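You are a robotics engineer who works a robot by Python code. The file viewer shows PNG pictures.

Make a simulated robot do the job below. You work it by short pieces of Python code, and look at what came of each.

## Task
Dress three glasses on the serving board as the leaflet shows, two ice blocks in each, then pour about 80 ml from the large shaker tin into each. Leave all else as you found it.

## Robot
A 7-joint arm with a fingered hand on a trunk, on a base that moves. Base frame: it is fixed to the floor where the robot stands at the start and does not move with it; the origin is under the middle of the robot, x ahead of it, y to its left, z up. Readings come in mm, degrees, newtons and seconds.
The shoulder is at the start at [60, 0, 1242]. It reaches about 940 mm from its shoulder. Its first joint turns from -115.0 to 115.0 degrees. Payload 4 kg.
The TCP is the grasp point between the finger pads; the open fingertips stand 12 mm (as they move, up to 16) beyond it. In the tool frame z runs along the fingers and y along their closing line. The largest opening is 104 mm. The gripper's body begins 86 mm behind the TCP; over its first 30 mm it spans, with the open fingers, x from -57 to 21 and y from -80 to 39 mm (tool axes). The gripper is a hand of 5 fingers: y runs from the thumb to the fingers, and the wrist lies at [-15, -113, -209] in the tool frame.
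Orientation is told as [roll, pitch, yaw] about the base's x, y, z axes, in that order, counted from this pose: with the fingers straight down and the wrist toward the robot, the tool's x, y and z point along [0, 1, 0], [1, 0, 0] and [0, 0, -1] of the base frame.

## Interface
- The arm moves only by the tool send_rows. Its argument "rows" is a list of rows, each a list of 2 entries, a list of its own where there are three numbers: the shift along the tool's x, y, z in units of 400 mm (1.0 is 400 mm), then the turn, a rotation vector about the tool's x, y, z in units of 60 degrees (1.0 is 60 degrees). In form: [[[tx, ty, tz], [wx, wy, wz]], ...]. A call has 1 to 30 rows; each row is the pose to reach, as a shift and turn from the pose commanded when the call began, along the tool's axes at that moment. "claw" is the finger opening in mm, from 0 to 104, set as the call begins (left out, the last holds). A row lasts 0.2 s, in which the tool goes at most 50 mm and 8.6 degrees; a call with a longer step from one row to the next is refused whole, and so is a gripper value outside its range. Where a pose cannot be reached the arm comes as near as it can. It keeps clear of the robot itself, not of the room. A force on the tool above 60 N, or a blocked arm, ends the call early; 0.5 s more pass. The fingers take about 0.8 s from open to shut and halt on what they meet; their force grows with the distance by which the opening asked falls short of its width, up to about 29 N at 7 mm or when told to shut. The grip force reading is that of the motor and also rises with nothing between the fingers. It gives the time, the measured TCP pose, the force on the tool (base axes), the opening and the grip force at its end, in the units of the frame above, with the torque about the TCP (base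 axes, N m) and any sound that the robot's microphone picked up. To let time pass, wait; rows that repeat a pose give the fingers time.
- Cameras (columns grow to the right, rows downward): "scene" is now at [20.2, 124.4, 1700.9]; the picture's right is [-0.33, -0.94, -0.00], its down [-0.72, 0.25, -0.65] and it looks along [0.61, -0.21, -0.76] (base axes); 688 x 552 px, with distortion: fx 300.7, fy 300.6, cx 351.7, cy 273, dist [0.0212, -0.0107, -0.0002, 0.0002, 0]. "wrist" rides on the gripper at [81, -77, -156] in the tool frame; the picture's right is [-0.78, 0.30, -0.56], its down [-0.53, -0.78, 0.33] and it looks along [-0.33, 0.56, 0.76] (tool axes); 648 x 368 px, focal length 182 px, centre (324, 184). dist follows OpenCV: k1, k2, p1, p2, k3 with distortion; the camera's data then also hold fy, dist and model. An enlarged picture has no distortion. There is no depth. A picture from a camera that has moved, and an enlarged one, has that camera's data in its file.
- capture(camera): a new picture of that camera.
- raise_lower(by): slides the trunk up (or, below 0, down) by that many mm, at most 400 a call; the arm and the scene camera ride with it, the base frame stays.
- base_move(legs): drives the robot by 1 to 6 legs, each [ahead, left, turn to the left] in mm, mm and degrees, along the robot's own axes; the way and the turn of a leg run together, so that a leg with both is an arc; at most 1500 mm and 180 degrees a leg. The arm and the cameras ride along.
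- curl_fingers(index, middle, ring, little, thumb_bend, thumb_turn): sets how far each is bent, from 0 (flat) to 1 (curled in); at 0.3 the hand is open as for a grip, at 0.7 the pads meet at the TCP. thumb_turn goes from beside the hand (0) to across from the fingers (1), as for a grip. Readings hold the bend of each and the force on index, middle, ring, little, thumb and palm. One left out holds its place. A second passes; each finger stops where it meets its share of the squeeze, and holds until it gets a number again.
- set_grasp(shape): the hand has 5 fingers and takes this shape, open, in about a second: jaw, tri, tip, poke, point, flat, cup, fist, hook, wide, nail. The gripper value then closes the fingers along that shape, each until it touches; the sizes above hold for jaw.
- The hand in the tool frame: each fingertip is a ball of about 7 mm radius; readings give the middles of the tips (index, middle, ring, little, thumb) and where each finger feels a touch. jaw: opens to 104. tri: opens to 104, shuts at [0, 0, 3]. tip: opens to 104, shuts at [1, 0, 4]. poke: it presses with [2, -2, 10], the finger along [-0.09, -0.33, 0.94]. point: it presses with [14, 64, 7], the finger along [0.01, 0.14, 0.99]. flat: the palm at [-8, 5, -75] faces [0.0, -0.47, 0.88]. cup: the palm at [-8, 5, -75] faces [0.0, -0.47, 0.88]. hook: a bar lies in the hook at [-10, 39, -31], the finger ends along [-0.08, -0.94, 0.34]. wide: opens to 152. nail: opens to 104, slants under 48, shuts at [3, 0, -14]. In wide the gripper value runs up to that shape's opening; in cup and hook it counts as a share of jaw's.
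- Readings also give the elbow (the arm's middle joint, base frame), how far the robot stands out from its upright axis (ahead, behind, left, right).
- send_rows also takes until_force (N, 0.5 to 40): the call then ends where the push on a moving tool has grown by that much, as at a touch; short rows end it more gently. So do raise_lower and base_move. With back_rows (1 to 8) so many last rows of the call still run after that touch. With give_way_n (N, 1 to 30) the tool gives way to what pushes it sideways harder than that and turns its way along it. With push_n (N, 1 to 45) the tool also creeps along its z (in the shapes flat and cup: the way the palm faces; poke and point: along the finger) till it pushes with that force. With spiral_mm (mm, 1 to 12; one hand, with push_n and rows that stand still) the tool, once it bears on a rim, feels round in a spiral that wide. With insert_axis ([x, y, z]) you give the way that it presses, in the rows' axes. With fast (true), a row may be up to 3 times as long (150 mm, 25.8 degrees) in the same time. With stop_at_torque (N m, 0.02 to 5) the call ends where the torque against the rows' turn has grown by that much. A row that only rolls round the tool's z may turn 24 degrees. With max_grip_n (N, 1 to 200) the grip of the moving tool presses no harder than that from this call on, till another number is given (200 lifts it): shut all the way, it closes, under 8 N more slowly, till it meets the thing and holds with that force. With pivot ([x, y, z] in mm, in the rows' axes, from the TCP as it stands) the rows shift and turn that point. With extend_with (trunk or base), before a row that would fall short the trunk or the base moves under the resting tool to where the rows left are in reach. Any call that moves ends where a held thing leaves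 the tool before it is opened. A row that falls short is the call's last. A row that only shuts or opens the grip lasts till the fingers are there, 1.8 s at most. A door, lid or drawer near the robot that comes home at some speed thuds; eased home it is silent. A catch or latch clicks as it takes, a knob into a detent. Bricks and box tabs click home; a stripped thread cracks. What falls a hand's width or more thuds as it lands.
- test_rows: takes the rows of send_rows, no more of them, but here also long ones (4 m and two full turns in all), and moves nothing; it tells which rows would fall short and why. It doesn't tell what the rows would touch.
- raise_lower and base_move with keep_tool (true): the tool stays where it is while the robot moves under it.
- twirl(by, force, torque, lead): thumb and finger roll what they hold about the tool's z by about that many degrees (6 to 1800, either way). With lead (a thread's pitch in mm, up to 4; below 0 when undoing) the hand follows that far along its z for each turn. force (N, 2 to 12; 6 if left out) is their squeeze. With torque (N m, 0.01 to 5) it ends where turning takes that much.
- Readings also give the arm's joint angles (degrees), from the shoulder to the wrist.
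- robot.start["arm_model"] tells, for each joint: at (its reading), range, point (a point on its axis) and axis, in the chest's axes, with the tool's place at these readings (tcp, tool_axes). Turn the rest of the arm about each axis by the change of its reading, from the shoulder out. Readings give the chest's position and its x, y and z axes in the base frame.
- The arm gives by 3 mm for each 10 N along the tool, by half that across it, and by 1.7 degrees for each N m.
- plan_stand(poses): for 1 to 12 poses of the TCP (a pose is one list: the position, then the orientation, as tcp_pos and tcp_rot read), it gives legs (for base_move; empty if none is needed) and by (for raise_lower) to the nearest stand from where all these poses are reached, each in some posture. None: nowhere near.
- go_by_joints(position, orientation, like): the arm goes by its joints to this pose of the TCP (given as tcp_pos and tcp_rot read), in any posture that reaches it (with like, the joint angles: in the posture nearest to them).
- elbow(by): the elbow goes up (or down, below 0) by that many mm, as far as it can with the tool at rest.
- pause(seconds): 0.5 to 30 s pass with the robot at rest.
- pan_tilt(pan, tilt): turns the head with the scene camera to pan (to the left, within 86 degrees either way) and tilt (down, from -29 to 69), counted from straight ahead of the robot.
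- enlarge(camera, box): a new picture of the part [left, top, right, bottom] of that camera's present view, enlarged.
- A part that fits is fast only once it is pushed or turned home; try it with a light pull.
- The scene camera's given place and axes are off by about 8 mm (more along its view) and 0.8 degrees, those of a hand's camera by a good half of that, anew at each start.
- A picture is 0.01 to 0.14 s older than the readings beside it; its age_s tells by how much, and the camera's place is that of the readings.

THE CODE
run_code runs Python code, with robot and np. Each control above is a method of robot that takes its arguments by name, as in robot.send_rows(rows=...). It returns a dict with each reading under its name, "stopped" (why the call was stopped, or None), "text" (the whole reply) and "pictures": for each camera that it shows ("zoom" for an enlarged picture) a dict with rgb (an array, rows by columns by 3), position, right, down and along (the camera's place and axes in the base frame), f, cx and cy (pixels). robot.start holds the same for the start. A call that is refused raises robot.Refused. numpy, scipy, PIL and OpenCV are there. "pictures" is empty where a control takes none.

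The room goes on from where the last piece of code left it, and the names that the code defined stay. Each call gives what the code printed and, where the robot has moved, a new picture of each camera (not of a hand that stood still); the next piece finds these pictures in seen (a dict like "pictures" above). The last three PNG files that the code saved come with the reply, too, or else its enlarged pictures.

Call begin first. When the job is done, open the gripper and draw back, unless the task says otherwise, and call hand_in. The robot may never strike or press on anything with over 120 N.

Request:
begin()

```text
The code runs in /workdir/runs/start0.
t: 0.0
tcp_pos: [349.5, -298.6, 1138.0]
tcp_rot: [0.0, 0.0, 0.0]
ft_force: [-0.1, -0.5, 0.1]
wrist_torque: [0.0, 0.0, -0.01]
gripper_width: 103.6
finger_force: 0.0
shape: jaw
bend: [0.3, 0.3, 0.3, 0.3, 0.3, 0.97]
finger forces: [0.0, 0.0, 0.0, 0.1, 0.0, 0.0]
fingertips: [[5.9, 58.5, 2.4], [-11.3, 59.0, 3.7], [-28.3, 59.1, -0.5], [-43.3, 57.1, -18.9], [-0.1, -59.3, 1.4]]
joint angles: [87.2, 18.1, 30.5, 115.5, 40.4, 35.7, -90.2]
elbow: [65.3, -109.3, 1573.7]
trunk travel left (down, up): [-822.0, 168.0]
robot x, y, heading: [2.5, -3.1, -0.1]
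stands out: [426.0, 276.0, 276.0, 361.0]
chest position: [1.0, -0.1, 1242.0]
chest axes: [[1.0, 0.0, -0.0005], [0.0, 1.0, 0.0004], [0.0005, -0.0004, 1.0]]
head pan, tilt: [-19.3, 49.7]
at 0 s; pictures: scene, wrist
```

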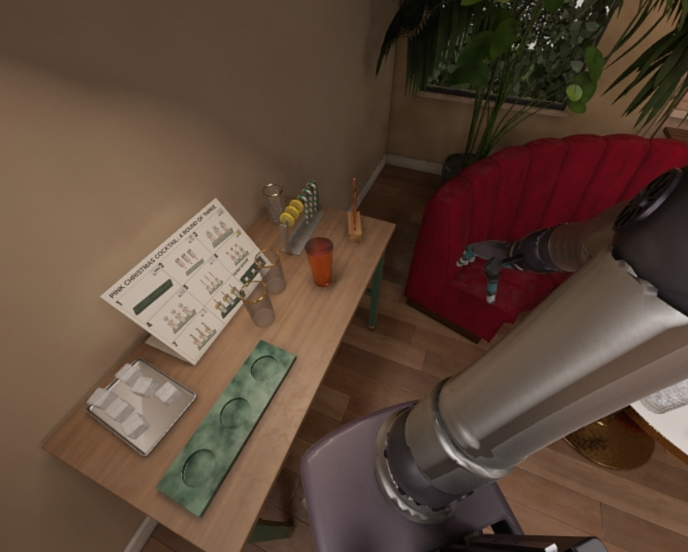

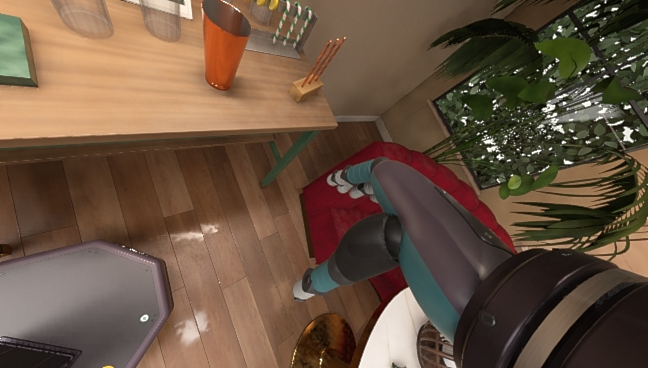

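```python
from PIL import Image
import json
def save(p,name):
    Image.fromarray(p['rgb']).save(name)
print({k:v for k,v in robot.start.items() if k not in('pictures','text')})
r=robot.enlarge(camera='scene',box=[90,190,270,370]); save(r['pictures']['zoom'],'a.png')
r=robot.enlarge(camera='scene',box=[230,165,380,335]); save(r['pictures']['zoom'],'b.png')
r=robot.enlarge(camera='scene',box=[70,330,310,530]); save(r['pictures']['zoom'],'c.png')
print({k:v for k,v in r['pictures']['zoom'].items() if k!='rgb'}, r['pictures']['zoom']['rgb'].shape)
```

```text
{'stopped': None, 't': 0.0, 'tcp_pos': [349.5, -298.6, 1138.0], 'tcp_rot': [0.0, 0.0, 0.0], 'ft_force': [-0.1, -0.5, 0.1], 'wrist_torque': [0.0, 0.0, -0.01], 'gripper_width': 103.6, 'finger_force': 0.0, 'shape': 'jaw', 'bend': [0.3, 0.3, 0.3, 0.3, 0.3, 0.97], 'finger forces': [0.0, 0.0, 0.0, 0.1, 0.0, 0.0], 'fingertips': [[5.9, 58.5, 2.4], [-11.3, 59.0, 3.7], [-28.3, 59.1, -0.5], [-43.3, 57.1, -18.9], [-0.1, -59.3, 1.4]], 'joint angles': [87.2, 18.1, 30.5, 115.5, 40.4, 35.7, -90.2], 'elbow': [65.3, -109.3, 1573.7], 'trunk travel left (down, up)': [-822.0, 168.0], 'robot x, y, heading': [2.5, -3.1, -0.1], 'stands out': [426.0, 276.0, 276.0, 361.0], 'chest position': [1.0, -0.1, 1242.0], 'chest axes': [[1.0, 0.0, -0.0005], [0.0, 1.0, 0.0004], [0.0005, -0.0004, 1.0]], 'head pan, tilt': [-19.3, 49.7], 'arm_model': {'at': [87.22, 18.07, 30.47, 115.47, 40.43, 35.69, -90.25], 'range': [[-112.0, 112.0], [-18.0, 155.0], [-147.0, 147.0], [2.0, 152.0], [-164.0, 164.0], [-115.0, 115.0], [-172.0, 172.0]], 'point': [[59.5, 0.4, -99.9], [59.4, 0.5, 0.1], [60.9, -32.0, 100.0], [64.5, -107.8, 332.9], [119.1, -173.2, 260.2], [235.0, -312.1, 105.6], [277.1, -312.2, 49.7]], 'axis': [[0.0005, -0.0004, -1.0], [0.9988, 0.0485, 0.0005], [0.0146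, -0.3094, 0.9508], [0.8374, 0.5234, 0.1575], [0.487, -0.5837, -0.6496], [0.7983, -0.0041, 0.6022], [0.6022, -0.0003, -0.7983]], 'slides': [False, False, False, False, False, False, False], 'tcp': [348.6, -297.2, -103.6], 'tool_axes': [[0.0, 1.0, -0.0004], [1.0, 0.0, 0.0005], [0.0005, -0.0004, -1.0]]}}
{'position': array([  20.2,  124.4, 1700.9]), 'right': array([-3.299e-01, -9.440e-01, -2.000e-04]), 'down': array([-0.7199,  0.2518, -0.6468]), 'along': array([ 0.6106, -0.2133, -0.7627]), 'f': 827.3, 'cx': 786.2, 'cy': -155.7, 'age_s': 0.024} (548, 688, 3)
at 0 s; pictures: a.png, b.png, c.png
```

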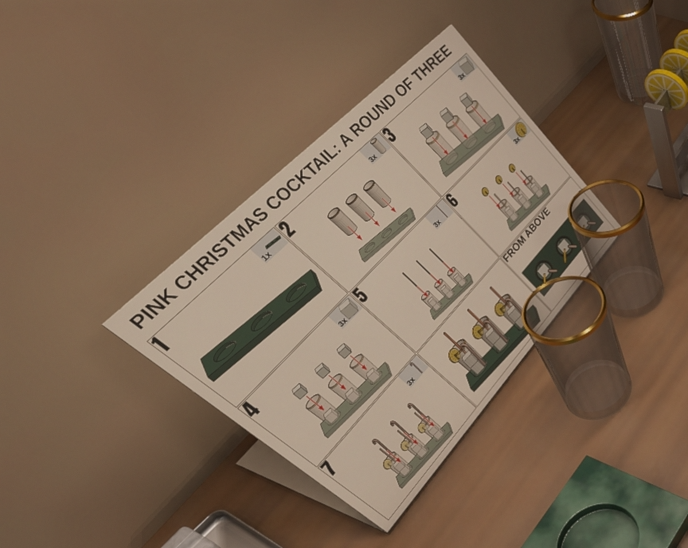

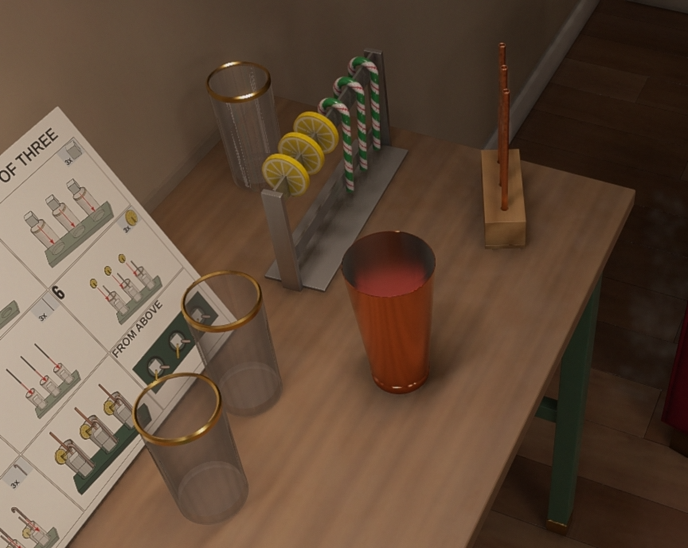

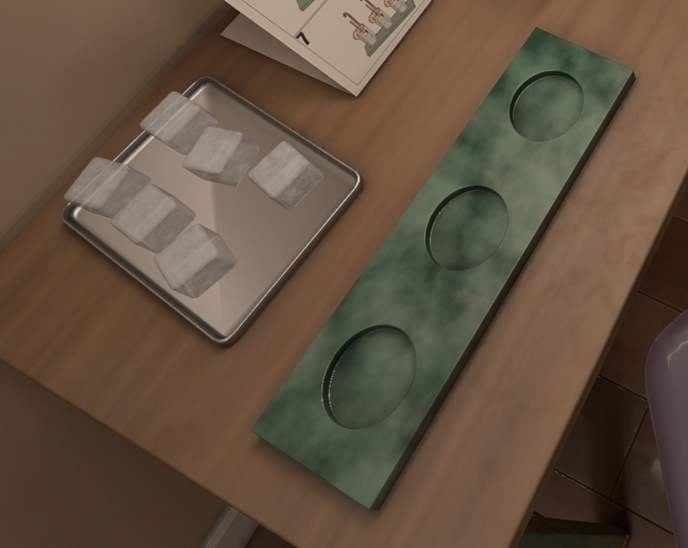

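```python
r=robot.pan_tilt(pan=20,tilt=48)
r=robot.capture(camera='scene'); save(r['pictures']['scene'],'a.png')
print({k:v for k,v in r['pictures']['scene'].items() if k!='rgb'})
```

```text
{'position': array([  21.4,  181.7, 1703.5]), 'right': array([ 3.429e-01, -9.394e-01, -5.000e-04]), 'down': array([-0.6977, -0.2543, -0.6697]), 'along': array([ 0.629 ,  0.23  , -0.7426]), 'f': 300.7, 'cx': 351.7, 'cy': 273.0, 'fy': 300.6, 'dist': array([ 0.0212, -0.0107, -0.0002,  0.0002,  0.    ]), 'model': 'radial', 'age_s': 0.014}
at 1 s; pictures: scene, wrist, a.png
```

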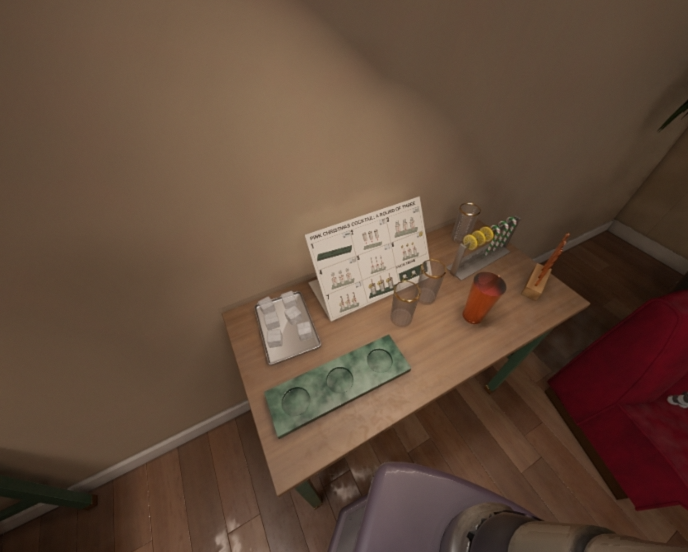

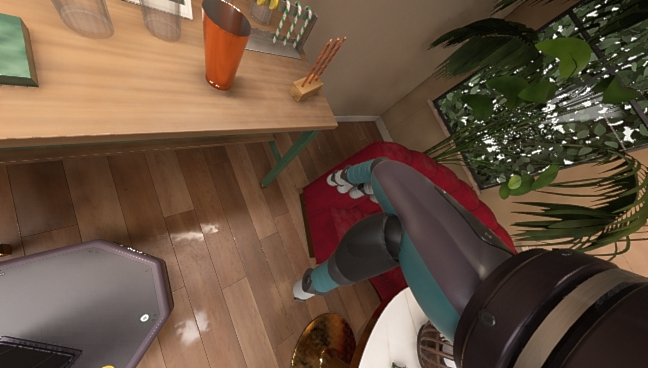

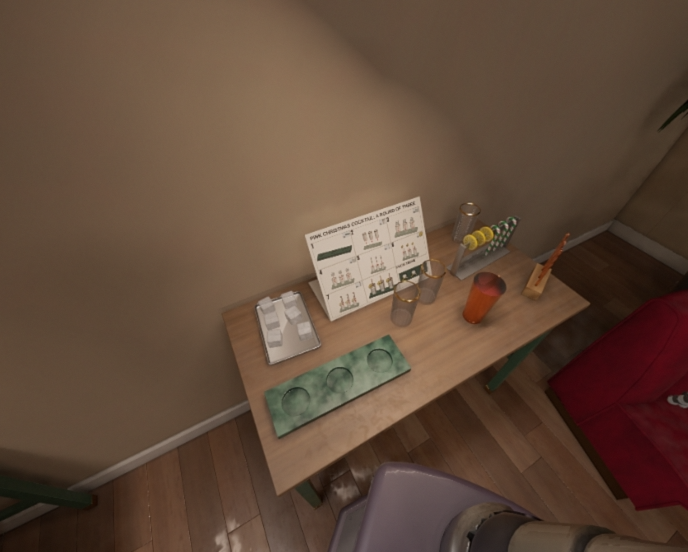

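```python
P0=r['pictures']['scene']
def zoom(box,name,cam='scene'):
    r=robot.enlarge(camera=cam,box=box); p=r['pictures']['zoom']; save(p,name); return p
z1=zoom([300,190,435,325],'a.png')
z2=zoom([360,235,435,305],'b.png')
z3=zoom([440,190,590,330],'c.png')
```

```text
at 1 s; pictures: a.png, b.png, c.png
```

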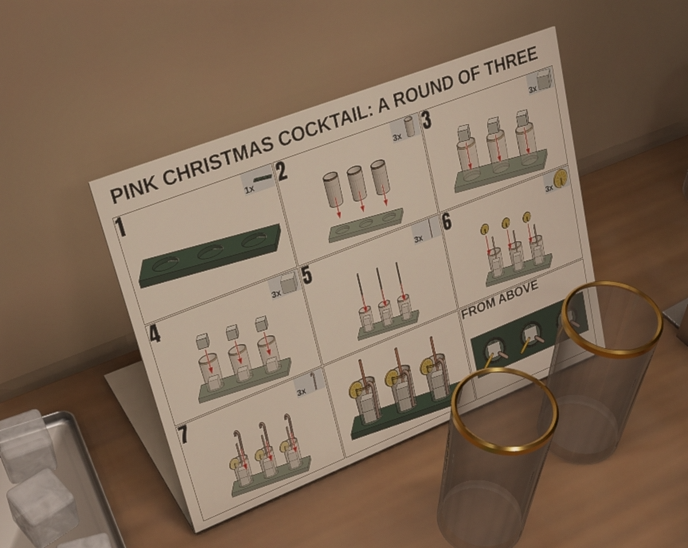

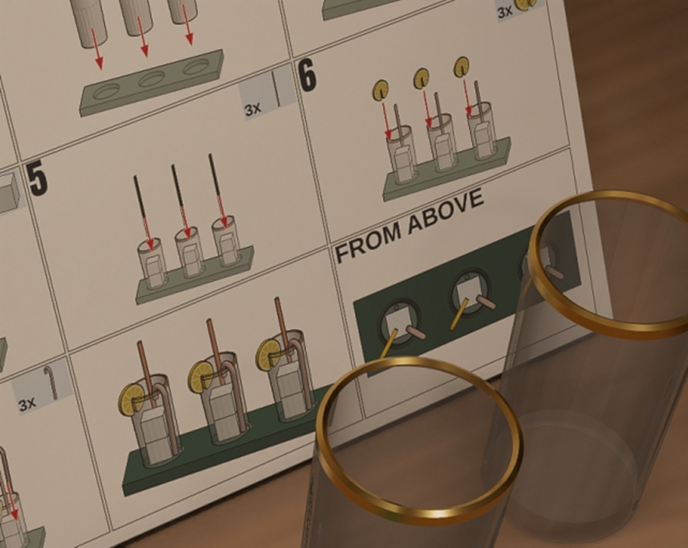

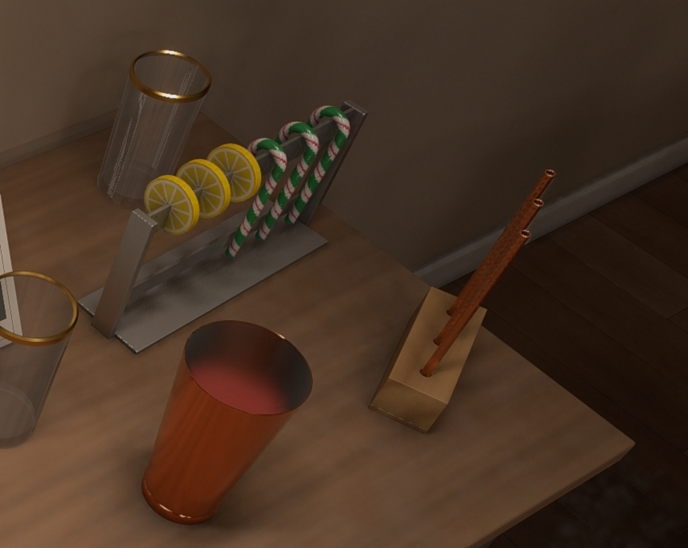

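```python
import cv2
from scipy.spatial.transform import Rotation as Rot
np.set_printoptions(precision=1,suppress=True,linewidth=160)
def ray(p,u,v):
    fx=p['f']; fy=p.get('fy',fx)
    if p.get('dist') is not None:
        K=np.array([[fx,0,p['cx']],[0,fy,p['cy']],[0,0,1]])
        x,y=cv2.undistortPoints(np.array([[[u,v]]],float),K,np.array(p['dist'],float))[0,0]
    else:
        x=(u-p['cx'])/fx; y=(v-p['cy'])/fy
    d=np.array(p['right'])*x+np.array(p['down'])*y+np.array(p['along'])
    return np.array(p['position'],float), d/np.linalg.norm(d)
def proj(p,X):
    X=np.atleast_2d(np.array(X,float))-np.array(p['position'])
    z=X@np.array(p['along']); x=X@np.array(p['right'])/z; y=X@np.array(p['down'])/z
    if p.get('dist') is not None:
        k1,k2,p1,p2,k3=p['dist']; r2=x*x+y*y; s=1+k1*r2+k2*r2**2+k3*r2**3
        x,y=x*s+2*p1*x*y+p2*(r2+2*x*x), y*s+p1*(r2+2*y*y)+2*p2*x*y
    return np.stack([p['f']*x+p['cx'],p.get('fy',p['f'])*y+p['cy']],-1).squeeze()
def onz(p,u,v,z):
    o,d=ray(p,u,v); return o+d*(z-o[2])/d[2]
def tri(obs):
    A=np.zeros((3,3));b=np.zeros(3);rs=[]
    for p,u,v in obs:
        o,d=ray(p,u,v); M=np.eye(3)-np.outer(d,d); A+=M; b+=M@o; rs.append((o,M))
    X=np.linalg.solve(A,b)
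    return X,np.array([np.linalg.norm(M@(X-o)) for o,M in rs])
W0=seen['wrist']; print({k:v for k,v in W0.items() if k!='rgb'})
print(tri([(z3,635,445),(W0,337,126)]))
print(tri([(z3,550,173),(W0,346,38)]))
print(tri([(P0,411,369),(W0,36,82)]))
zt=750
for n,(u,v) in dict(NR=(590,305),NL=(277,493),FL=(222,312),b1=(296,401),b2=(339,380),b3=(379,360),g1=(401,318),g2=(427,297),g3=(459,236),tin=(473,316),straw=(537,284),ice=(287,328),rack0=(456,276),rack1=(508,252)).items():
    print(n,onz(P0,u,v,zt))
```

```text
{'position': array([ 271.8, -216.3, 1293.9]), 'right': array([ 0.3, -0.8,  0.6]), 'down': array([-0.8, -0.5, -0.3]), 'along': array([ 0.6, -0.3, -0.8]), 'f': 181.5, 'cx': 324.0, 'cy': 184.0, 'age_s': 0.043}
(array([ 902.5, -385.7,  830.4]), array([7.3, 7.3]))
(array([ 970.3, -217.6, 1052.1]), array([4.6, 4.6]))
(array([435.8, 149.1, 853.8]), array([6.4, 6.4]))
NR [ 987.6 -444.4  750. ]
NL [ 50.9 396.6 750. ]
FL [471.6 872.8 750. ]
b1 [271.9 456.2 750. ]
b2 [378.1 356.1 750. ]
b3 [488.4 254.4 750. ]
g1 [678.5 224.8 750. ]
g2 [810.8 151.6 750. ]
g3 [1228.9   76.4  750. ]
tin [780.5 -27.4 750. ]
straw [1032.3 -258.5  750. ]
ice [493.1 606.6 750. ]
rack0 [963.7  57.6 750. ]
rack1 [1191.8 -144.3  750. ]
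at 1 s; pictures: none, as the robot has not moved
```

```python
ims=[]
for pan,tilt in [(80,55),(-80,55),(-45,65)]:
    robot.pan_tilt(pan=pan,tilt=tilt)
    p=robot.capture(camera='scene')['pictures']['scene']; ims.append(p)
for p,n in zip(ims,'abc'): save(p,n+'.png')
look_ims=ims
robot.pan_tilt(pan=20,tilt=60)
print(robot.start['text'])
```

```text
t: 0.0
tcp_pos: [349.5, -298.6, 1138.0]
tcp_rot: [0.0, 0.0, 0.0]
ft_force: [-0.1, -0.5, 0.1]
wrist_torque: [0.0, 0.0, -0.01]
gripper_width: 103.6
finger_force: 0.0
shape: jaw
bend: [0.3, 0.3, 0.3, 0.3, 0.3, 0.97]
finger forces: [0.0, 0.0, 0.0, 0.1, 0.0, 0.0]
fingertips: [[5.9, 58.5, 2.4], [-11.3, 59.0, 3.7], [-28.3, 59.1, -0.5], [-43.3, 57.1, -18.9], [-0.1, -59.3, 1.4]]
joint angles: [87.2, 18.1, 30.5, 115.5, 40.4, 35.7, -90.2]
elbow: [65.3, -109.3, 1573.7]
trunk travel left (down, up): [-822.0, 168.0]
robot x, y, heading: [2.5, -3.1, -0.1]
stands out: [426.0, 276.0, 276.0, 361.0]
chest position: [1.0, -0.1, 1242.0]
chest axes: [[1.0, 0.0, -0.0005], [0.0, 1.0, 0.0004], [0.0005, -0.0004, 1.0]]
head pan, tilt: [-19.3, 49.7]
at 9 s; pictures: scene, wrist, a.png, b.png, c.png
```

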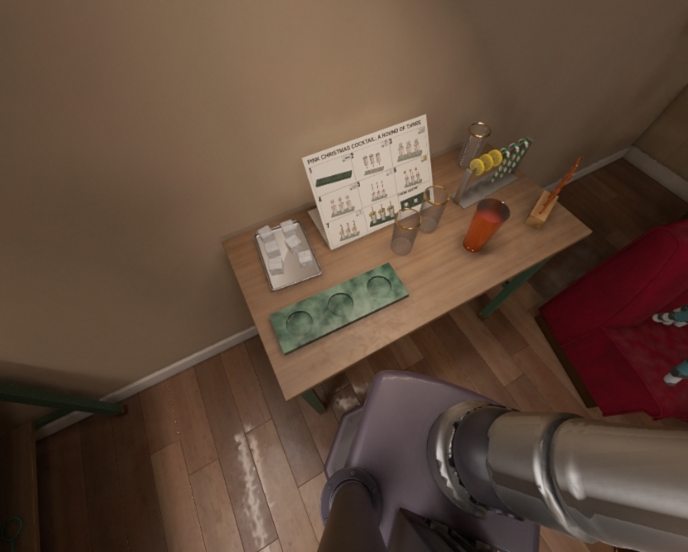

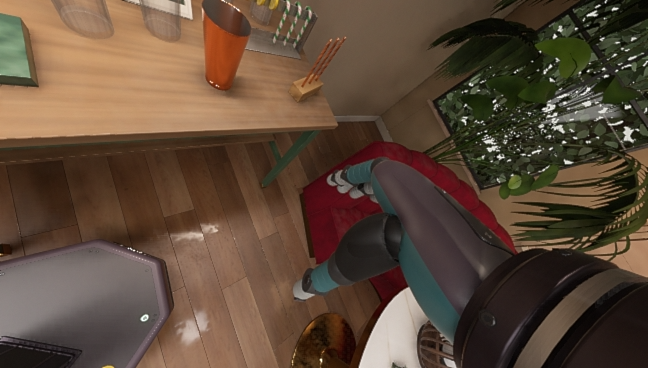

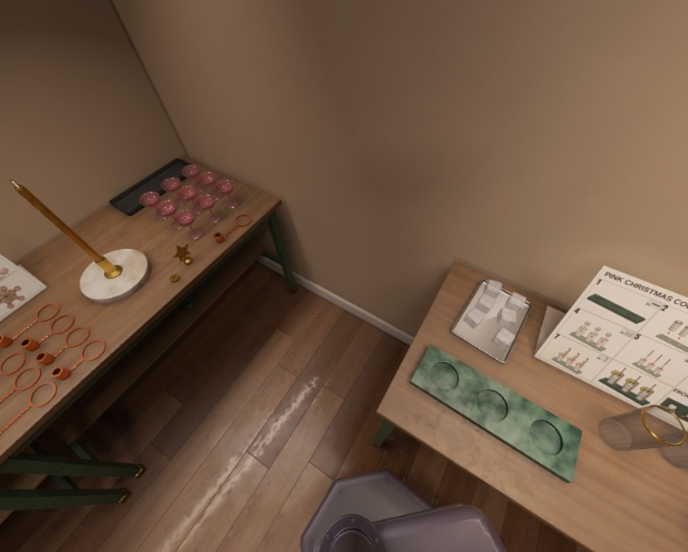

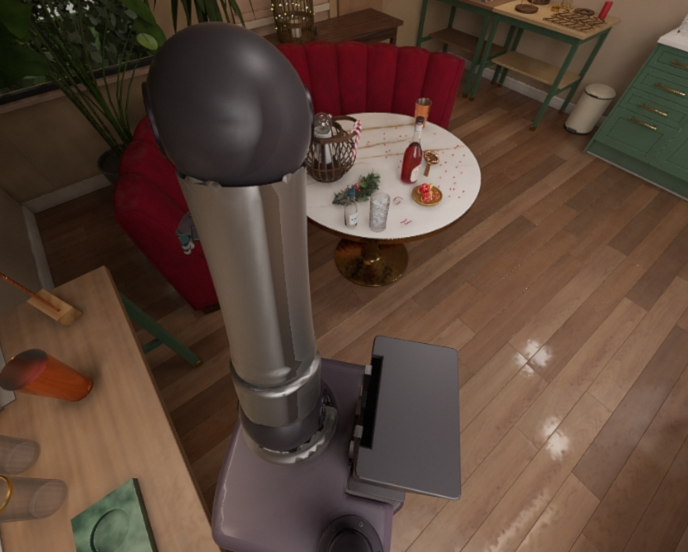

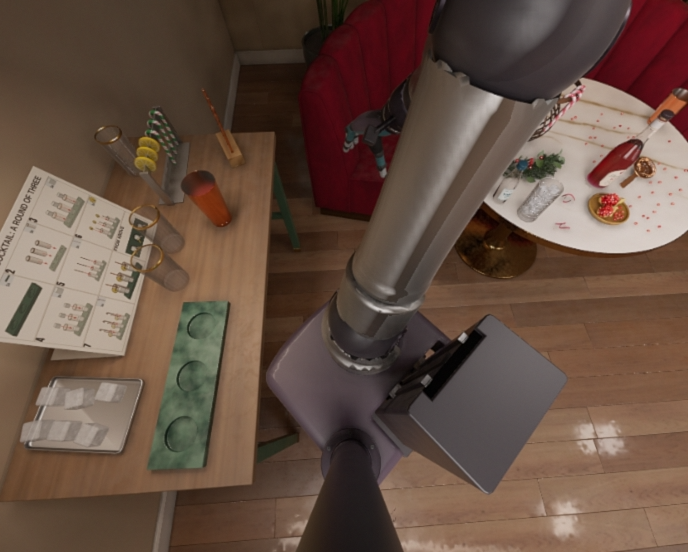

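```python
pa,pb,pc=look_ims
a=onz(pc,253,484,838); b=onz(pc,275,133,838); print(a,b)
U=(b-a); U/=np.linalg.norm(U); N=np.array([-U[1],U[0],0]); print(U,N,np.degrees(np.arctan2(N[1],N[0])))
def un(X): X=np.array(X); return np.array([X@U,X@N,X[2]])
for n,(p,u,v,z) in dict(NL=(pc,253,484,838),NR=(pc,275,133,838),sofa=(pc,320,212,0),sofa2=(pc,368,218,0),rt1=(pc,560,250,750),rt2=(pc,490,207,750),rt3=(pc,640,253,750),rtfoot=(pc,500,277,0),leg=(pc,296,249,0),legL=(pc,298,438,0),chest=(pc,268,378,1100),wall=(pc,170,520,0)).items():
    print(n,un(onz(p,u,v,z)))
# corners seen from several head poses
print(tri([(pc,253,484),(P0,277,493),(pa,376,411)]))
```

```text
[ 46.2 370.  838. ] [ 908.1 -391.3  838. ]
[ 0.7 -0.7  0. ] [0.7 0.7 0. ] 48.546773353501706
NL [-210.3  307.9  838. ]
NR [939.6 307.9 838. ]
sofa [1176.9  206.9    0. ]
sofa2 [1107.1 -115.2    0. ]
rt1 [ 397.4 -693.6  750. ]
rt2 [ 597.1 -497.5  750. ]
rt3 [ 367.7 -965.7  750. ]
rtfoot [ 620.6 -881.3    0. ]
leg [897.3 365.9   0. ]
legL [-167.4  339.2    0. ]
chest [ -10.5  219.5 1100. ]
wall [-449.   900.1    0. ]
(array([ 48. , 379.5, 810.3]), array([0.8, 3.6, 2.9]))
at 9 s; pictures: none, as the robot has not moved
```

```python
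R0=np.array([[0,1,0],[1,0,0],[0,0,-1]],float).T
def Rof(rpy): return Rot.from_euler('xyz',rpy,degrees=True).as_matrix()@R0
def rpy_of(R): return Rot.from_matrix(R@R0.T).as_euler('xyz',degrees=True)
S={}
def upd(r):
    S.clear(); S.update({k:v for k,v in r.items() if k!='pictures'}); return r
def brief(r=None):
    r=r or S
    print('t',r['t'],'pos',r['tcp_pos'],'un',un(r['tcp_pos']),'rot',r['tcp_rot'],'F',r['ft_force'],'w',r['gripper_width'],'gf',r['finger_force'],'stop',r.get('stopped'))
r=upd(robot.base_move(legs=[[-20,-20,48.5],[20,-250,0]]))
print(r['text'])
r=upd(robot.pan_tilt(pan=-10,tilt=52))
```

```text
t: 13.6
tcp_pos: [648.1, -103.4, 1137.0]
tcp_rot: [0.1, 0.2, 49.3]
ft_force: [-0.1, 0.2, 0.4]
wrist_torque: [0.02, -0.02, -0.01]
gripper_width: 103.6
finger_force: 0.1
shape: jaw
bend: [0.3, 0.3, 0.3, 0.3, 0.3, 0.97]
finger forces: [0.0, 0.1, 0.0, 0.1, 0.1, 0.0]
fingertips: [[5.9, 58.5, 2.4], [-11.3, 59.0, 3.7], [-28.3, 59.1, -0.5], [-43.3, 57.1, -18.9], [-0.1, -59.3, 1.4]]
joint angles: [87.2, 18.1, 30.4, 115.4, 40.4, 35.7, -90.2]
elbow: [319.9, -196.0, 1573.9]
trunk travel left (down, up): [-822.0, 168.0]
robot x, y, heading: [190.6, -176.6, 49.0]
stands out: [426.0, 276.0, 276.0, 361.0]
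chest position: [194.9, -175.1, 1241.7]
chest axes: [[0.6519, 0.7583, -0.0005], [-0.7583, 0.6519, 0.0006], [0.0008, 0.0, 1.0]]
head pan, tilt: [20.0, 60.1]
at 15 s; pictures: scene, wrist
```

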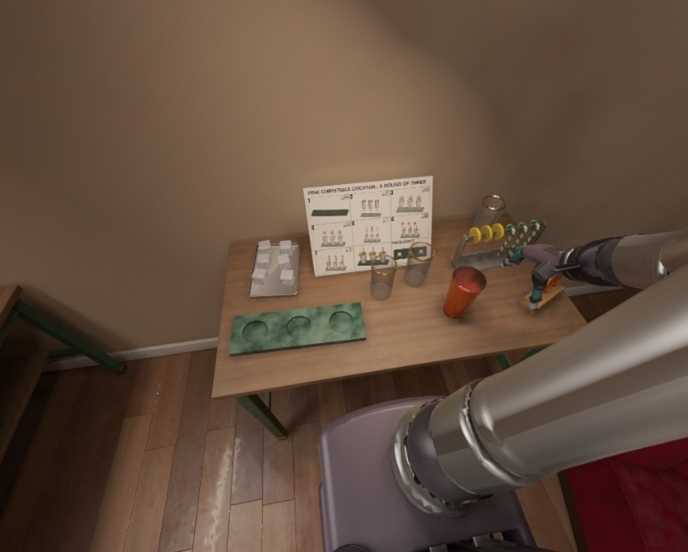

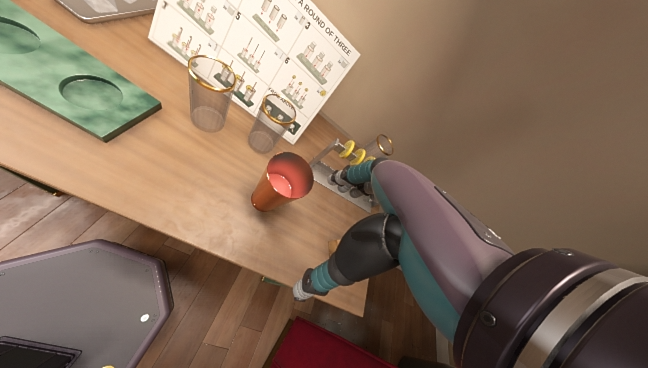

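```python
from scipy.spatial.transform import Slerp
import pickle
ang=np.radians(48.55)
N=np.array([np.cos(ang),np.sin(ang),0]); U=np.array([np.sin(ang),-np.cos(ang),0])
A=np.stack([U,N,[0,0,1]],1)   # table -> base
def un(X): return A.T@np.array(X,float)
Rd=np.array([[-1,0,0],[0,1,0],[0,0,-1]],float).T
def rz(a): return Rot.from_euler('z',a,degrees=True).as_matrix()
def rx(a): return Rot.from_euler('x',a,degrees=True).as_matrix()
def ry(a): return Rot.from_euler('y',a,degrees=True).as_matrix()
def pose(): return un(S['tcp_pos']), A.T@Rof(S['tcp_rot'])
def force(): return un(S['ft_force'])
def brief(r=None):
    p,R=pose()
    print('t',S['t'],'p',p,'eul',Rot.from_matrix(R@Rd.T).as_euler('xyz',degrees=True),'F',force(),'w',S['gripper_width'],'gf',S['finger_force'],'J',np.array(S['joint angles']).round(0),'stop',S.get('stopped'), *[f'{k}:{S[k]}' for k in S if 'sound' in k or 'heard' in k])
def mkrows(ps,Rs,p0=None,R0_=None):
    if p0 is None: p0,R0_=pose()
    return [[list(map(float,R0_.T@(p-p0)/400)), list(map(float,Rot.from_matrix(R0_.T@R).as_rotvec(degrees=True)/60))] for p,R in zip(ps,Rs)]
def interp(p0,Ra,p1,Rb,step=35,astep=6,ease=True):
    d=np.linalg.norm(p1-p0); rv=Rot.from_matrix(Ra.T@Rb).as_rotvec(); a=np.degrees(np.linalg.norm(rv))
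    n=max(d/step,a/astep)
    if ease and n>2:
        n=int(np.ceil(n))+2; v=np.ones(n); v[0]=v[-1]=.3; v[1]=v[-2]=.7
    else:
        n=max(1,int(np.ceil(n))); v=np.ones(n)
    s=np.cumsum(v)/v.sum()
    return [p0+(p1-p0)*t for t in s],[Ra@Rot.from_rotvec(rv*t).as_matrix() for t in s]
def test(p,R=None,verbose=True):
    p0,Ra=pose(); R=Ra if R is None else R
    ps,Rs=interp(p0,Ra,np.array(p,float),R,step=60,astep=10,ease=False)
    r=robot.test_rows(rows=mkrows(ps,Rs))
    if verbose: print(r['text'])
    return r
LAST={}
def go(p=None,R=None,step=35,astep=6,hold=0,ease=True,quiet=False,**kw):
    p0,Ra=pose(); R=Ra if R is None else R; p=p0 if p is None else np.array(p,float)
    ps,Rs=interp(p0,Ra,p,R,step,astep,ease)
    ps+= [p]*hold; Rs+=[R]*hold
    pb,Rb=p0,Ra
    while ps:
        r=upd(robot.send_rows(rows=mkrows(ps[:30],Rs[:30],pb,Rb),**kw)); LAST['r']=r
        if r['stopped']: break
        pb,Rb=ps[:30][-1],Rs[:30][-1]
        ps,Rs=ps[30:],Rs[30:]
    q,Q=pose(); e=np.linalg.norm(q-p); ea=np.degrees(np.linalg.norm(Rot.from_matrix(Q.T@R).as_rotvec()))
    if not quiet or r['stopped'] or e>3 or ea>2: brief()
    if (e>3 or ea>2) and not r['stopped']: print('  !! off by',round(e,1),round(ea,1))
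    extra=[l for l in r['text'].split('\n') if l.split(':')[0] not in KNOWN]
    if extra: print('  >>',extra)
    return r
KNOWN={l.split(':')[0] for l in robot.start['text'].split('\n')}
def rel(d,**kw): return go(pose()[0]+np.array(d,float),**kw)
def conv(p,cam):
    q=dict(p); q['cam']=cam
    for k in('position','right','down','along'): q[k]=un(p[k])
    q['raw']={k:q[k].copy() for k in('position','right','down','along')}
    q['tcp']=pose()
    return fix(q)
CAL={'scene':np.zeros(6),'wrist':np.zeros(6)}
def fix(q,cal=None):
    c=(cal or CAL)[q['cam']]; w=q['raw']
    M=np.stack([w['right'],w['down'],w['along']],1); u_,_,v_=np.linalg.svd(M); M=u_@v_
    q['position']=w['position']+M@c[:3]; M=M@Rot.from_rotvec(np.radians(c[3:])).as_matrix()
    q['right'],q['down'],q['along']=M.T
    return q
def cap(cam,name=None):
    p=conv(robot.capture(camera=cam)['pictures'][cam],cam)
    if name: save(p,name)
    return p
def zoom(box,name=None,cam='scene'):
    p=conv(robot.enlarge(camera=cam,box=[int(round(x)) for x in box])['pictures']['zoom'],cam)
    if name: save(p,name)
    return p
def look(X,size,name=None,cam='scene'):
    "enlarge about the 3D point X; size = width of the view in mm"
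    p=cap(cam); c=proj(p,X); H,W=p['rgb'].shape[:2]
    w=size*p['f']/((np.array(X)-p['position'])@p['along']); w=min(w,W); h=w*H/W
    l=np.clip(c[0]-w/2,0,W-w); t=np.clip(c[1]-h/2,0,H-h)
    return zoom([l,t,l+w,t+h],name,cam)
brief()
test([250,420,1120],Rd)
```

```text
t 15.0 p [ 554.1  351.5 1137.2] eul [-0.2  0.   0.8] F [ 0.1 -0.  -0.2] w 103.6 gf 0.1 J [ 87.  18.  30. 116.  40.  36. -90.] stop None
every row is in reach
fingertips at the last pose, as now bent (base frame): [[498.0, 196.0, 1118.0], [511.0, 185.0, 1117.0], [524.0, 174.0, 1121.0], [534.0, 163.0, 1140.0], [425.0, 104.0, 1119.0]]
at 15 s; pictures: scene, wrist
```

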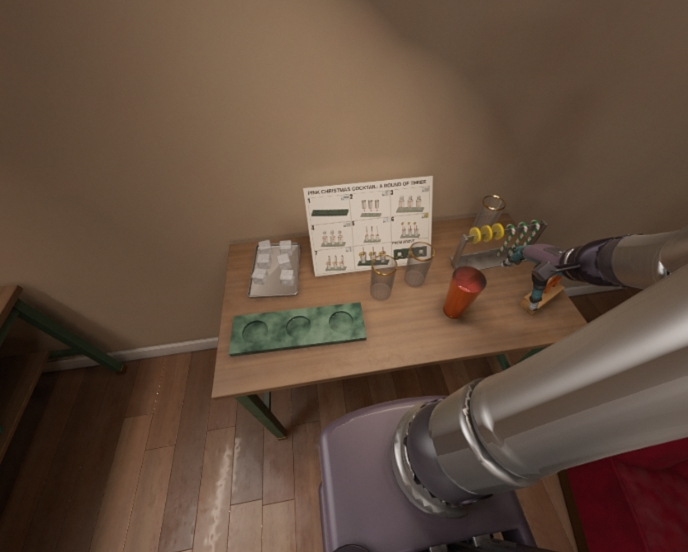

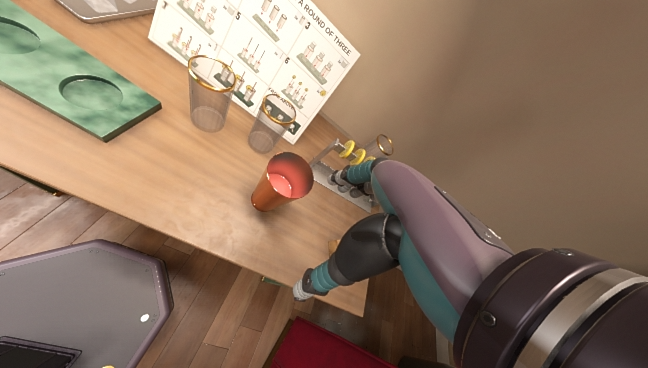

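```python
LEAF=np.array([260,770,930.]); BOARD=np.array([50,480,850.])
views=[]
for pan,tilt in [(-10,52),(25,40),(0,66)]:
    upd(robot.pan_tilt(pan=pan,tilt=tilt))
    views.append(('leaf',look(LEAF,480,'a.png'))); views.append(('board',look(BOARD,520)))
upd(robot.pan_tilt(pan=-5,tilt=52))
views.append(('leaf',look(LEAF,480,None,'wrist'))); views.append(('board',look(BOARD,520,None,'wrist')))
go([330,470,1130],Rd)
views.append(('leaf',look(LEAF,480,'b.png','wrist'))); views.append(('board',look(BOARD,520,'c.png','wrist')))
```

```text
t 23.0 p [ 329.6  470.3 1130.6] eul [ 0.1 -0.1  0. ] F [-0.2 -0.2 -0.4] w 103.6 gf 0.0 J [ 41.  11.  26. 125.  26.  10. -41.] stop None
  >> ["joints allow a turn about the tool's z of: [0.0, -210.0]"]
at 23 s; pictures: scene, wrist, a.png, b.png, c.png
```

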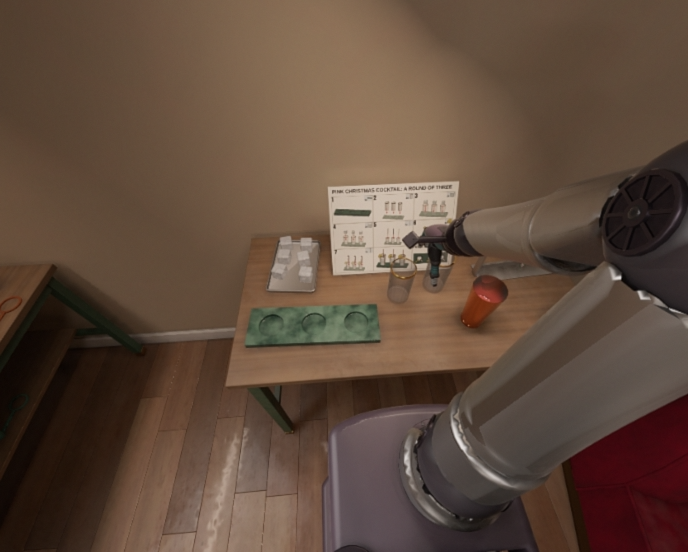

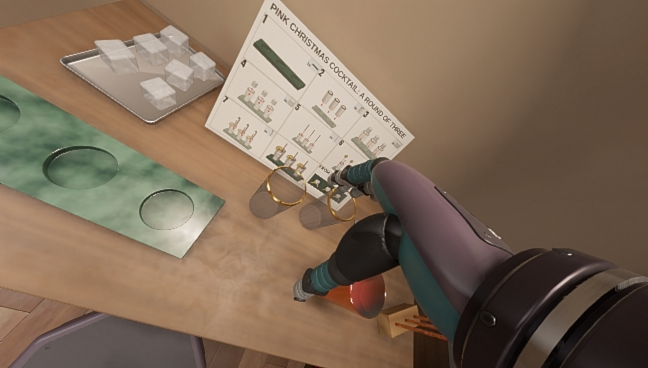

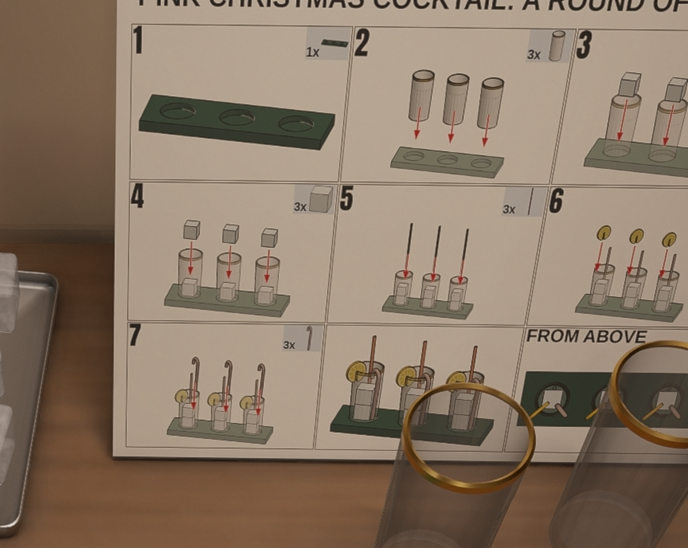

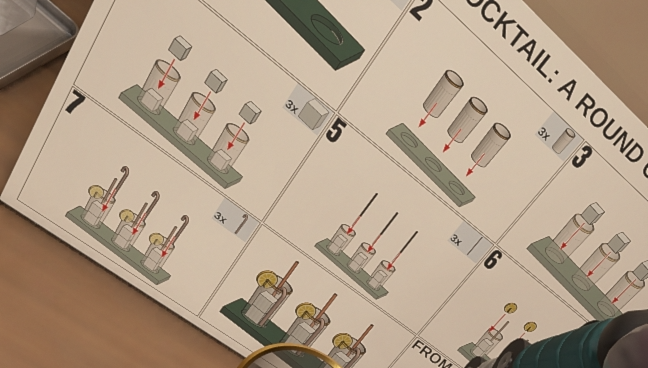

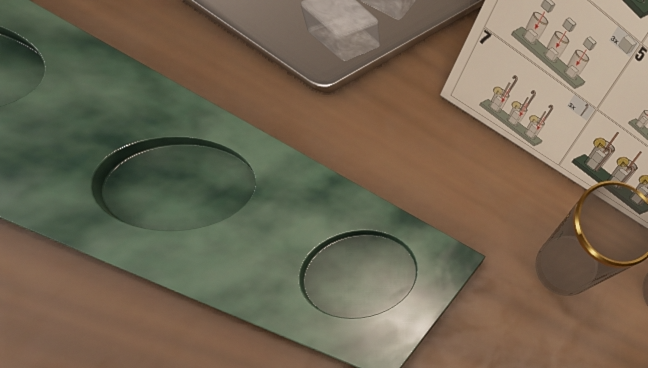

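```python
KNOWN.add("joints allow a turn about the tool's z of")
LEAF=np.array([310,760,930.])
for p,R in [([450,540,1150],rz(45)@Rd),([200,560,1130],rz(30)@Rd),([60,520,1080],Rd),([100,600,1060],rz(-20)@rx(25)@Rd),([120,480,1100],rz(-35)@rx(-10)@Rd),([330,560,1130],rz(20)@ry(20)@Rd)]:
    t=test(p,R,False)
    if 'every row is in reach' not in t['text']: print('skip',p,t['text']); continue
    go(p,R,hold=2)
    views.append(('leaf',look(LEAF,620,'a.png','wrist'))); views.append(('board',look(BOARD,620,'b.png','wrist')))
```

```text
t 26.2 p [ 449.   537.4 1149.4] eul [-0.1  0.2 44.8] F [-0.1  0.  -1.4] w 103.6 gf 0.1 J [ 60.  38.  37.  86.  17.  53. -85.] stop None
  >> ['mean force: [-0.2, 0.03, -0.03]']
t 28.8 p [ 197.2  558.5 1132.3] eul [ 0.2 -0.2 30. ] F [-0.7  0.  -0.1] w 103.6 gf 0.1 J [ 26.  26.  30. 106.  18.  20. -47.] stop None
  !! off by 3.9 0.3
  >> ['mean force: [0.21, 0.23, -0.03]']
t 31.5 p [  63.   520.6 1079. ] eul [0.1 0.3 0.4] F [-0.3  0.2  0.8] w 103.6 gf 0.1 J [-56.  33. -37. 111.  12.   8.  20.] stop None
  !! off by 3.3 0.5
  >> ['mean force: [-0.27, 0.01, 0.32]']
t 33.6 p [ 100.5  599.5 1062.4] eul [ 25.1  -0.3 -20. ] F [-0.4 -0.1  0.5] w 103.7 gf 0.0 J [-77.  68. -65. 107.  31.  -1.  43.] stop None
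  >> ['mean force: [0.15, 0.15, -0.29]']
t 35.9 p [ 120.   483.  1097.4] eul [-10.2   0.1 -35.6] F [-0.  -0.4  0.7] w 103.7 gf 0.0 J [-74.  40. -64. 110.  24.  35.  40.] stop None
  !! off by 4.0 0.6
  >> ['mean force: [-0.7, 0.36, 0.05]']
t 39.5 p [ 328.2  559.2 1129.5] eul [-0.  20.  20.1] F [0.  0.4 0.3] w 103.7 gf 0.1 J [ 19.  32.  -8.  96.  58.  52. -76.] stop None
  >> ['mean force: [0.23, 0.01, 0.16]']
at 40 s; pictures: scene, wrist, a.png, b.png
```

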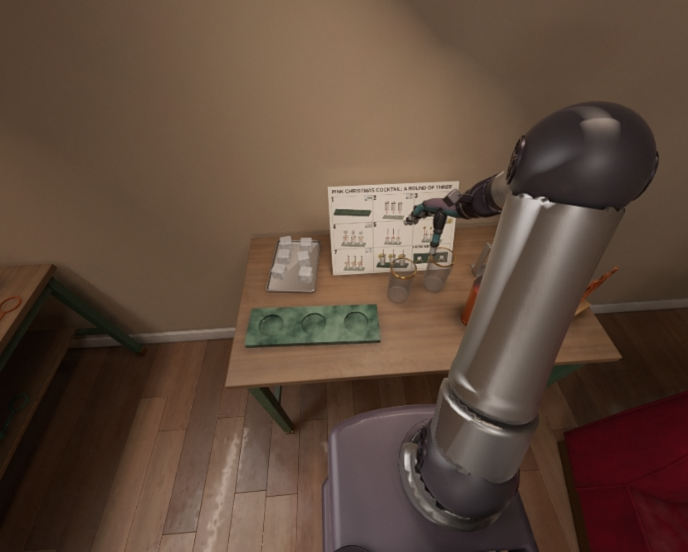

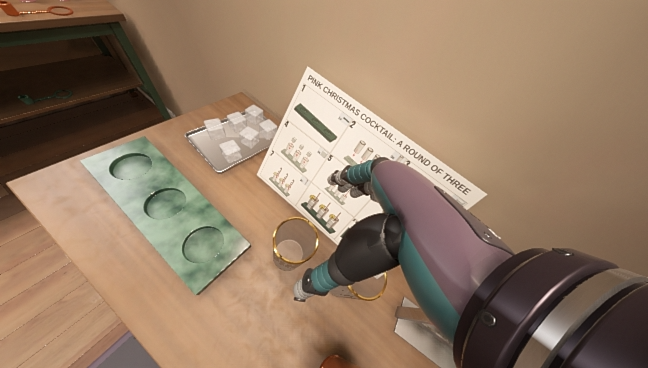

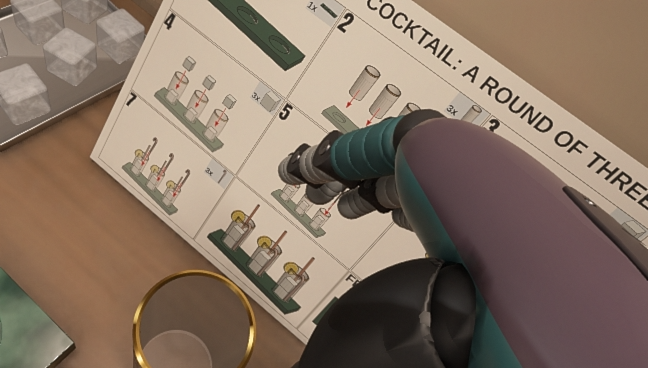

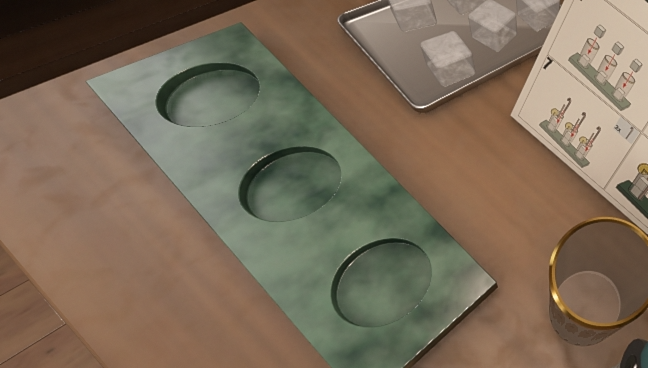

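```python
KNOWN.add('mean force')
from scipy.optimize import least_squares
Wn=cap('wrist'); Sn=cap('scene')
LL,_=tri([(Wn,257,175),(Sn,333,273)]); UL,_=tri([(Wn,307,66),(Sn,328,186)]); UR,_=tri([(Wn,487,197),(Sn,459,181)])
print(LL,UL,UR)
bl,_=tri([(Wn,81,159),(Sn,245,345)]); br,_=tri([(Wn,197,292),(Sn,380,339)]); print(bl,br)
ex=(UR-UL); Wd=np.linalg.norm(ex); ex/=Wd; ey=LL-UL; ey-=ex*(ey@ex); Hd=np.linalg.norm(ey); ey/=Hd; print(Wd,Hd)
planes={'leaf':(UL,ex,ey,Wd,Hd),'board':(np.array([-170,560,br[2]]),np.array([1.,0,0]),np.array([0,-1.,0]),420,170)}
def rect(p,pl,s=2.0):
    o,ex,ey,w,h=pl
    gx,gy=np.meshgrid(np.arange(int(w*s))/s,np.arange(int(h*s))/s)
    X=o+gx[...,None]*ex+gy[...,None]*ey
    uv=proj(p,X.reshape(-1,3)).reshape(gx.shape+(2,)).astype(np.float32)
    return cv2.remap(p['rgb'],uv[...,0],uv[...,1],cv2.INTER_CUBIC)
rs=[rect(p,planes[k],0.8) for k,p in views if k=='leaf']
while len(rs)%4: rs.append(rs[0]*0)
Image.fromarray(np.vstack([np.hstack(rs[i:i+4]) for i in range(0,len(rs),4)])).save('a.png')
rs=[rect(p,planes[k],0.8) for k,p in views if k=='board']
while len(rs)%3: rs.append(rs[0]*0)
Image.fromarray(np.vstack([np.hstack(rs[i:i+3]) for i in range(0,len(rs),3)])).save('b.png')
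```

```text
[104.1 659.3 864.4] [  99.5  814.1 1110.3] [ 567.7  900.3 1049.8]
[-165.7  414.7  866. ] [231.4 404.5 870.6]
479.8948033106109 290.5358689424242
at 40 s; pictures: a.png, b.png
```

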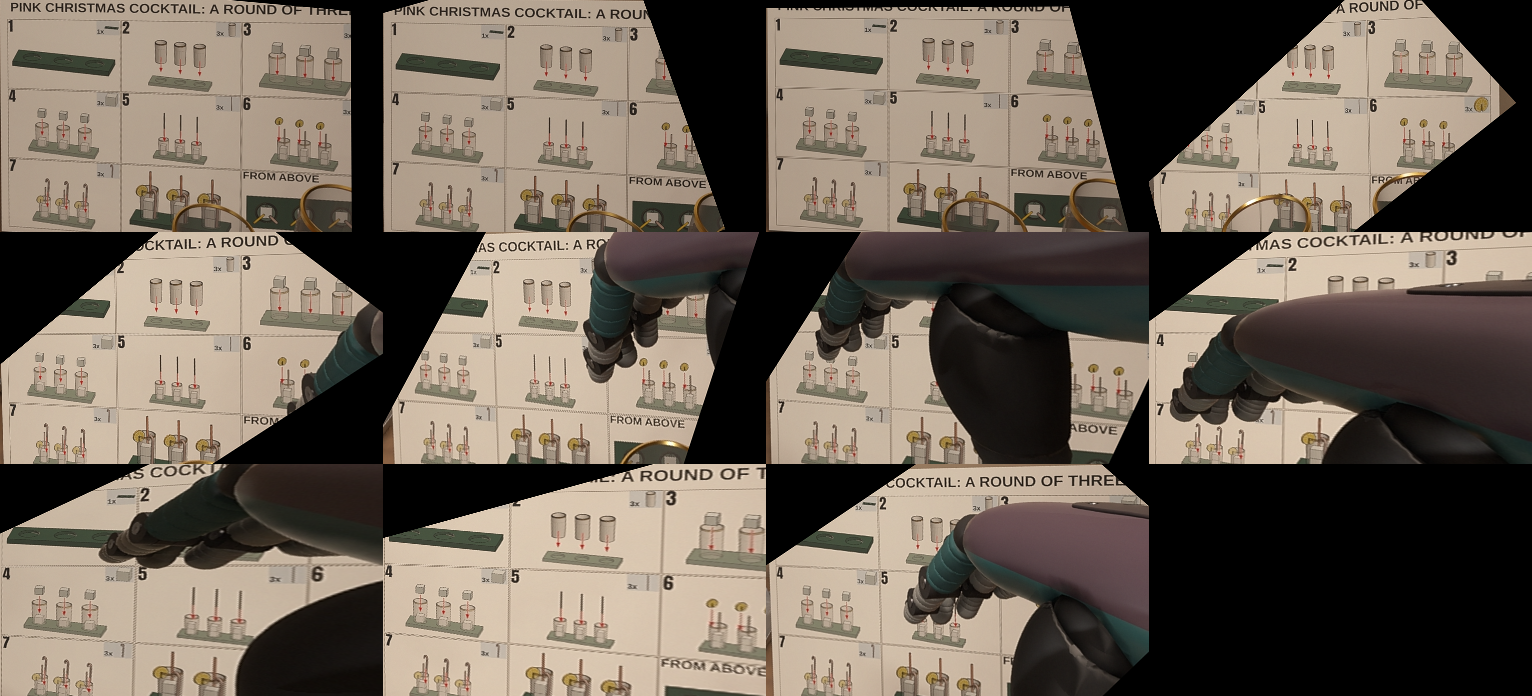

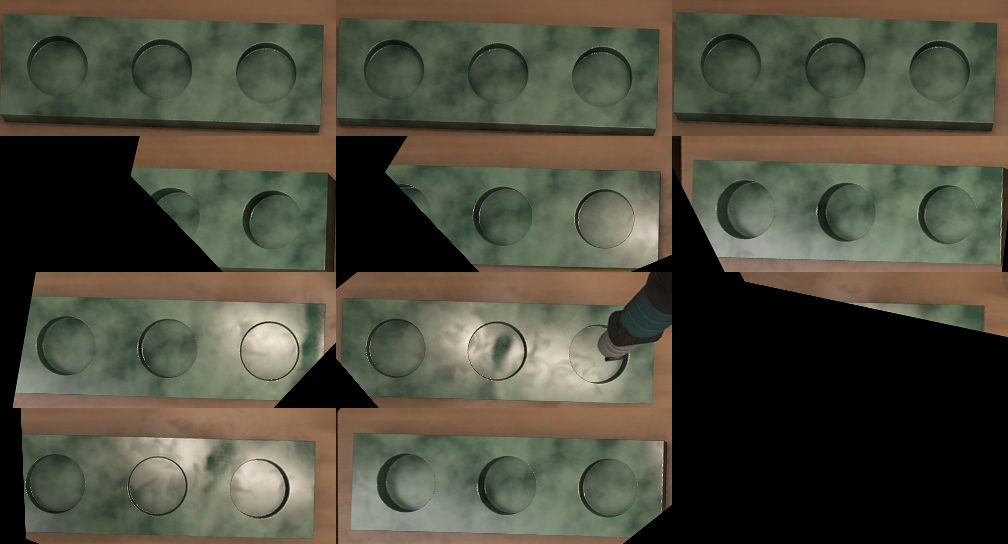

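```python
sift=cv2.SIFT_create(4000,contrastThreshold=0.02)
def gray(im): return cv2.cvtColor(im,cv2.COLOR_RGB2GRAY)
def leaf_obs(pl,s=2.0):
    lv=[p for k,p in views if k=='leaf']
    ims=[gray(rect(p,pl,s)) for p in lv]
    kd=[sift.detectAndCompute(i,None) for i in ims]
    obs={}
    bf=cv2.BFMatcher()
    for j in range(len(lv)):
        if j==0:
            continue
        m=[a for a,b in bf.knnMatch(kd[0][1],kd[j][1],k=2) if a.distance<0.8*b.distance]
        a=np.float32([kd[0][0][x.queryIdx].pt for x in m]); b=np.float32([kd[j][0][x.trainIdx].pt for x in m])
        if len(m)<12: continue
        H,inl=cv2.findHomography(a,b,cv2.RANSAC,2.0); inl=inl.ravel()>0
        print(j,len(m),inl.sum(),end='; ')
        if inl.sum()<15: continue
        for x,aa,bb,i in zip(m,a,b,inl):
            if i:
                o,ex,ey,_,_=pl
                obs.setdefault(x.queryIdx,{0:proj(lv[0],o+aa[0]/s*ex+aa[1]/s*ey)})[j]=proj(lv[j],o+bb[0]/s*ex+bb[1]/s*ey)
    return lv,obs
pl=(np.array([80,814,1110.]),np.array([1.,0,0]),np.array([0,-0.53,-0.848]),500,320)
lv,obs=leaf_obs(pl)
pts=np.array([tri([(lv[j],*uv) for j,uv in o.items()])[0] for o in obs.values() if len(o)>=5])
c=pts.mean(0); nn=np.linalg.svd(pts-c)[2][2]; print(len(pts),c,nn*100)
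nn*=np.sign(nn[2]); ex=np.cross([0,0,1],nn); ex/=np.linalg.norm(ex); ex*=np.sign(ex[0]); ey=np.cross(ex,nn); ey*=-np.sign(ey[2])
pl=(c-250*ex-180*ey,ex,ey,520,340); planes['leaf']=pl
lv,obs=leaf_obs(pl)
rs=[rect(p,pl,0.7) for p in lv]
while len(rs)%4: rs.append(rs[0]*0)
Image.fromarray(np.vstack([np.hstack(rs[i:i+4]) for i in range(0,len(rs),4)])).save('a.png')
```

```text
1 1268 655; 2 1211 534; 3 992 329; 4 1005 438; 5 893 354; 6 747 219; 7 802 253; 8 680 213; 9 844 307; 10 823 312; 305 [275.4 752.6 995.3] [  0.9  85.2 -52.3]
1 1295 668; 2 1287 570; 3 1043 354; 4 1121 437; 5 921 371; 6 763 192; 7 757 248; 8 779 230; 9 929 346; 10 862 308;
at 40 s; pictures: a.png
```

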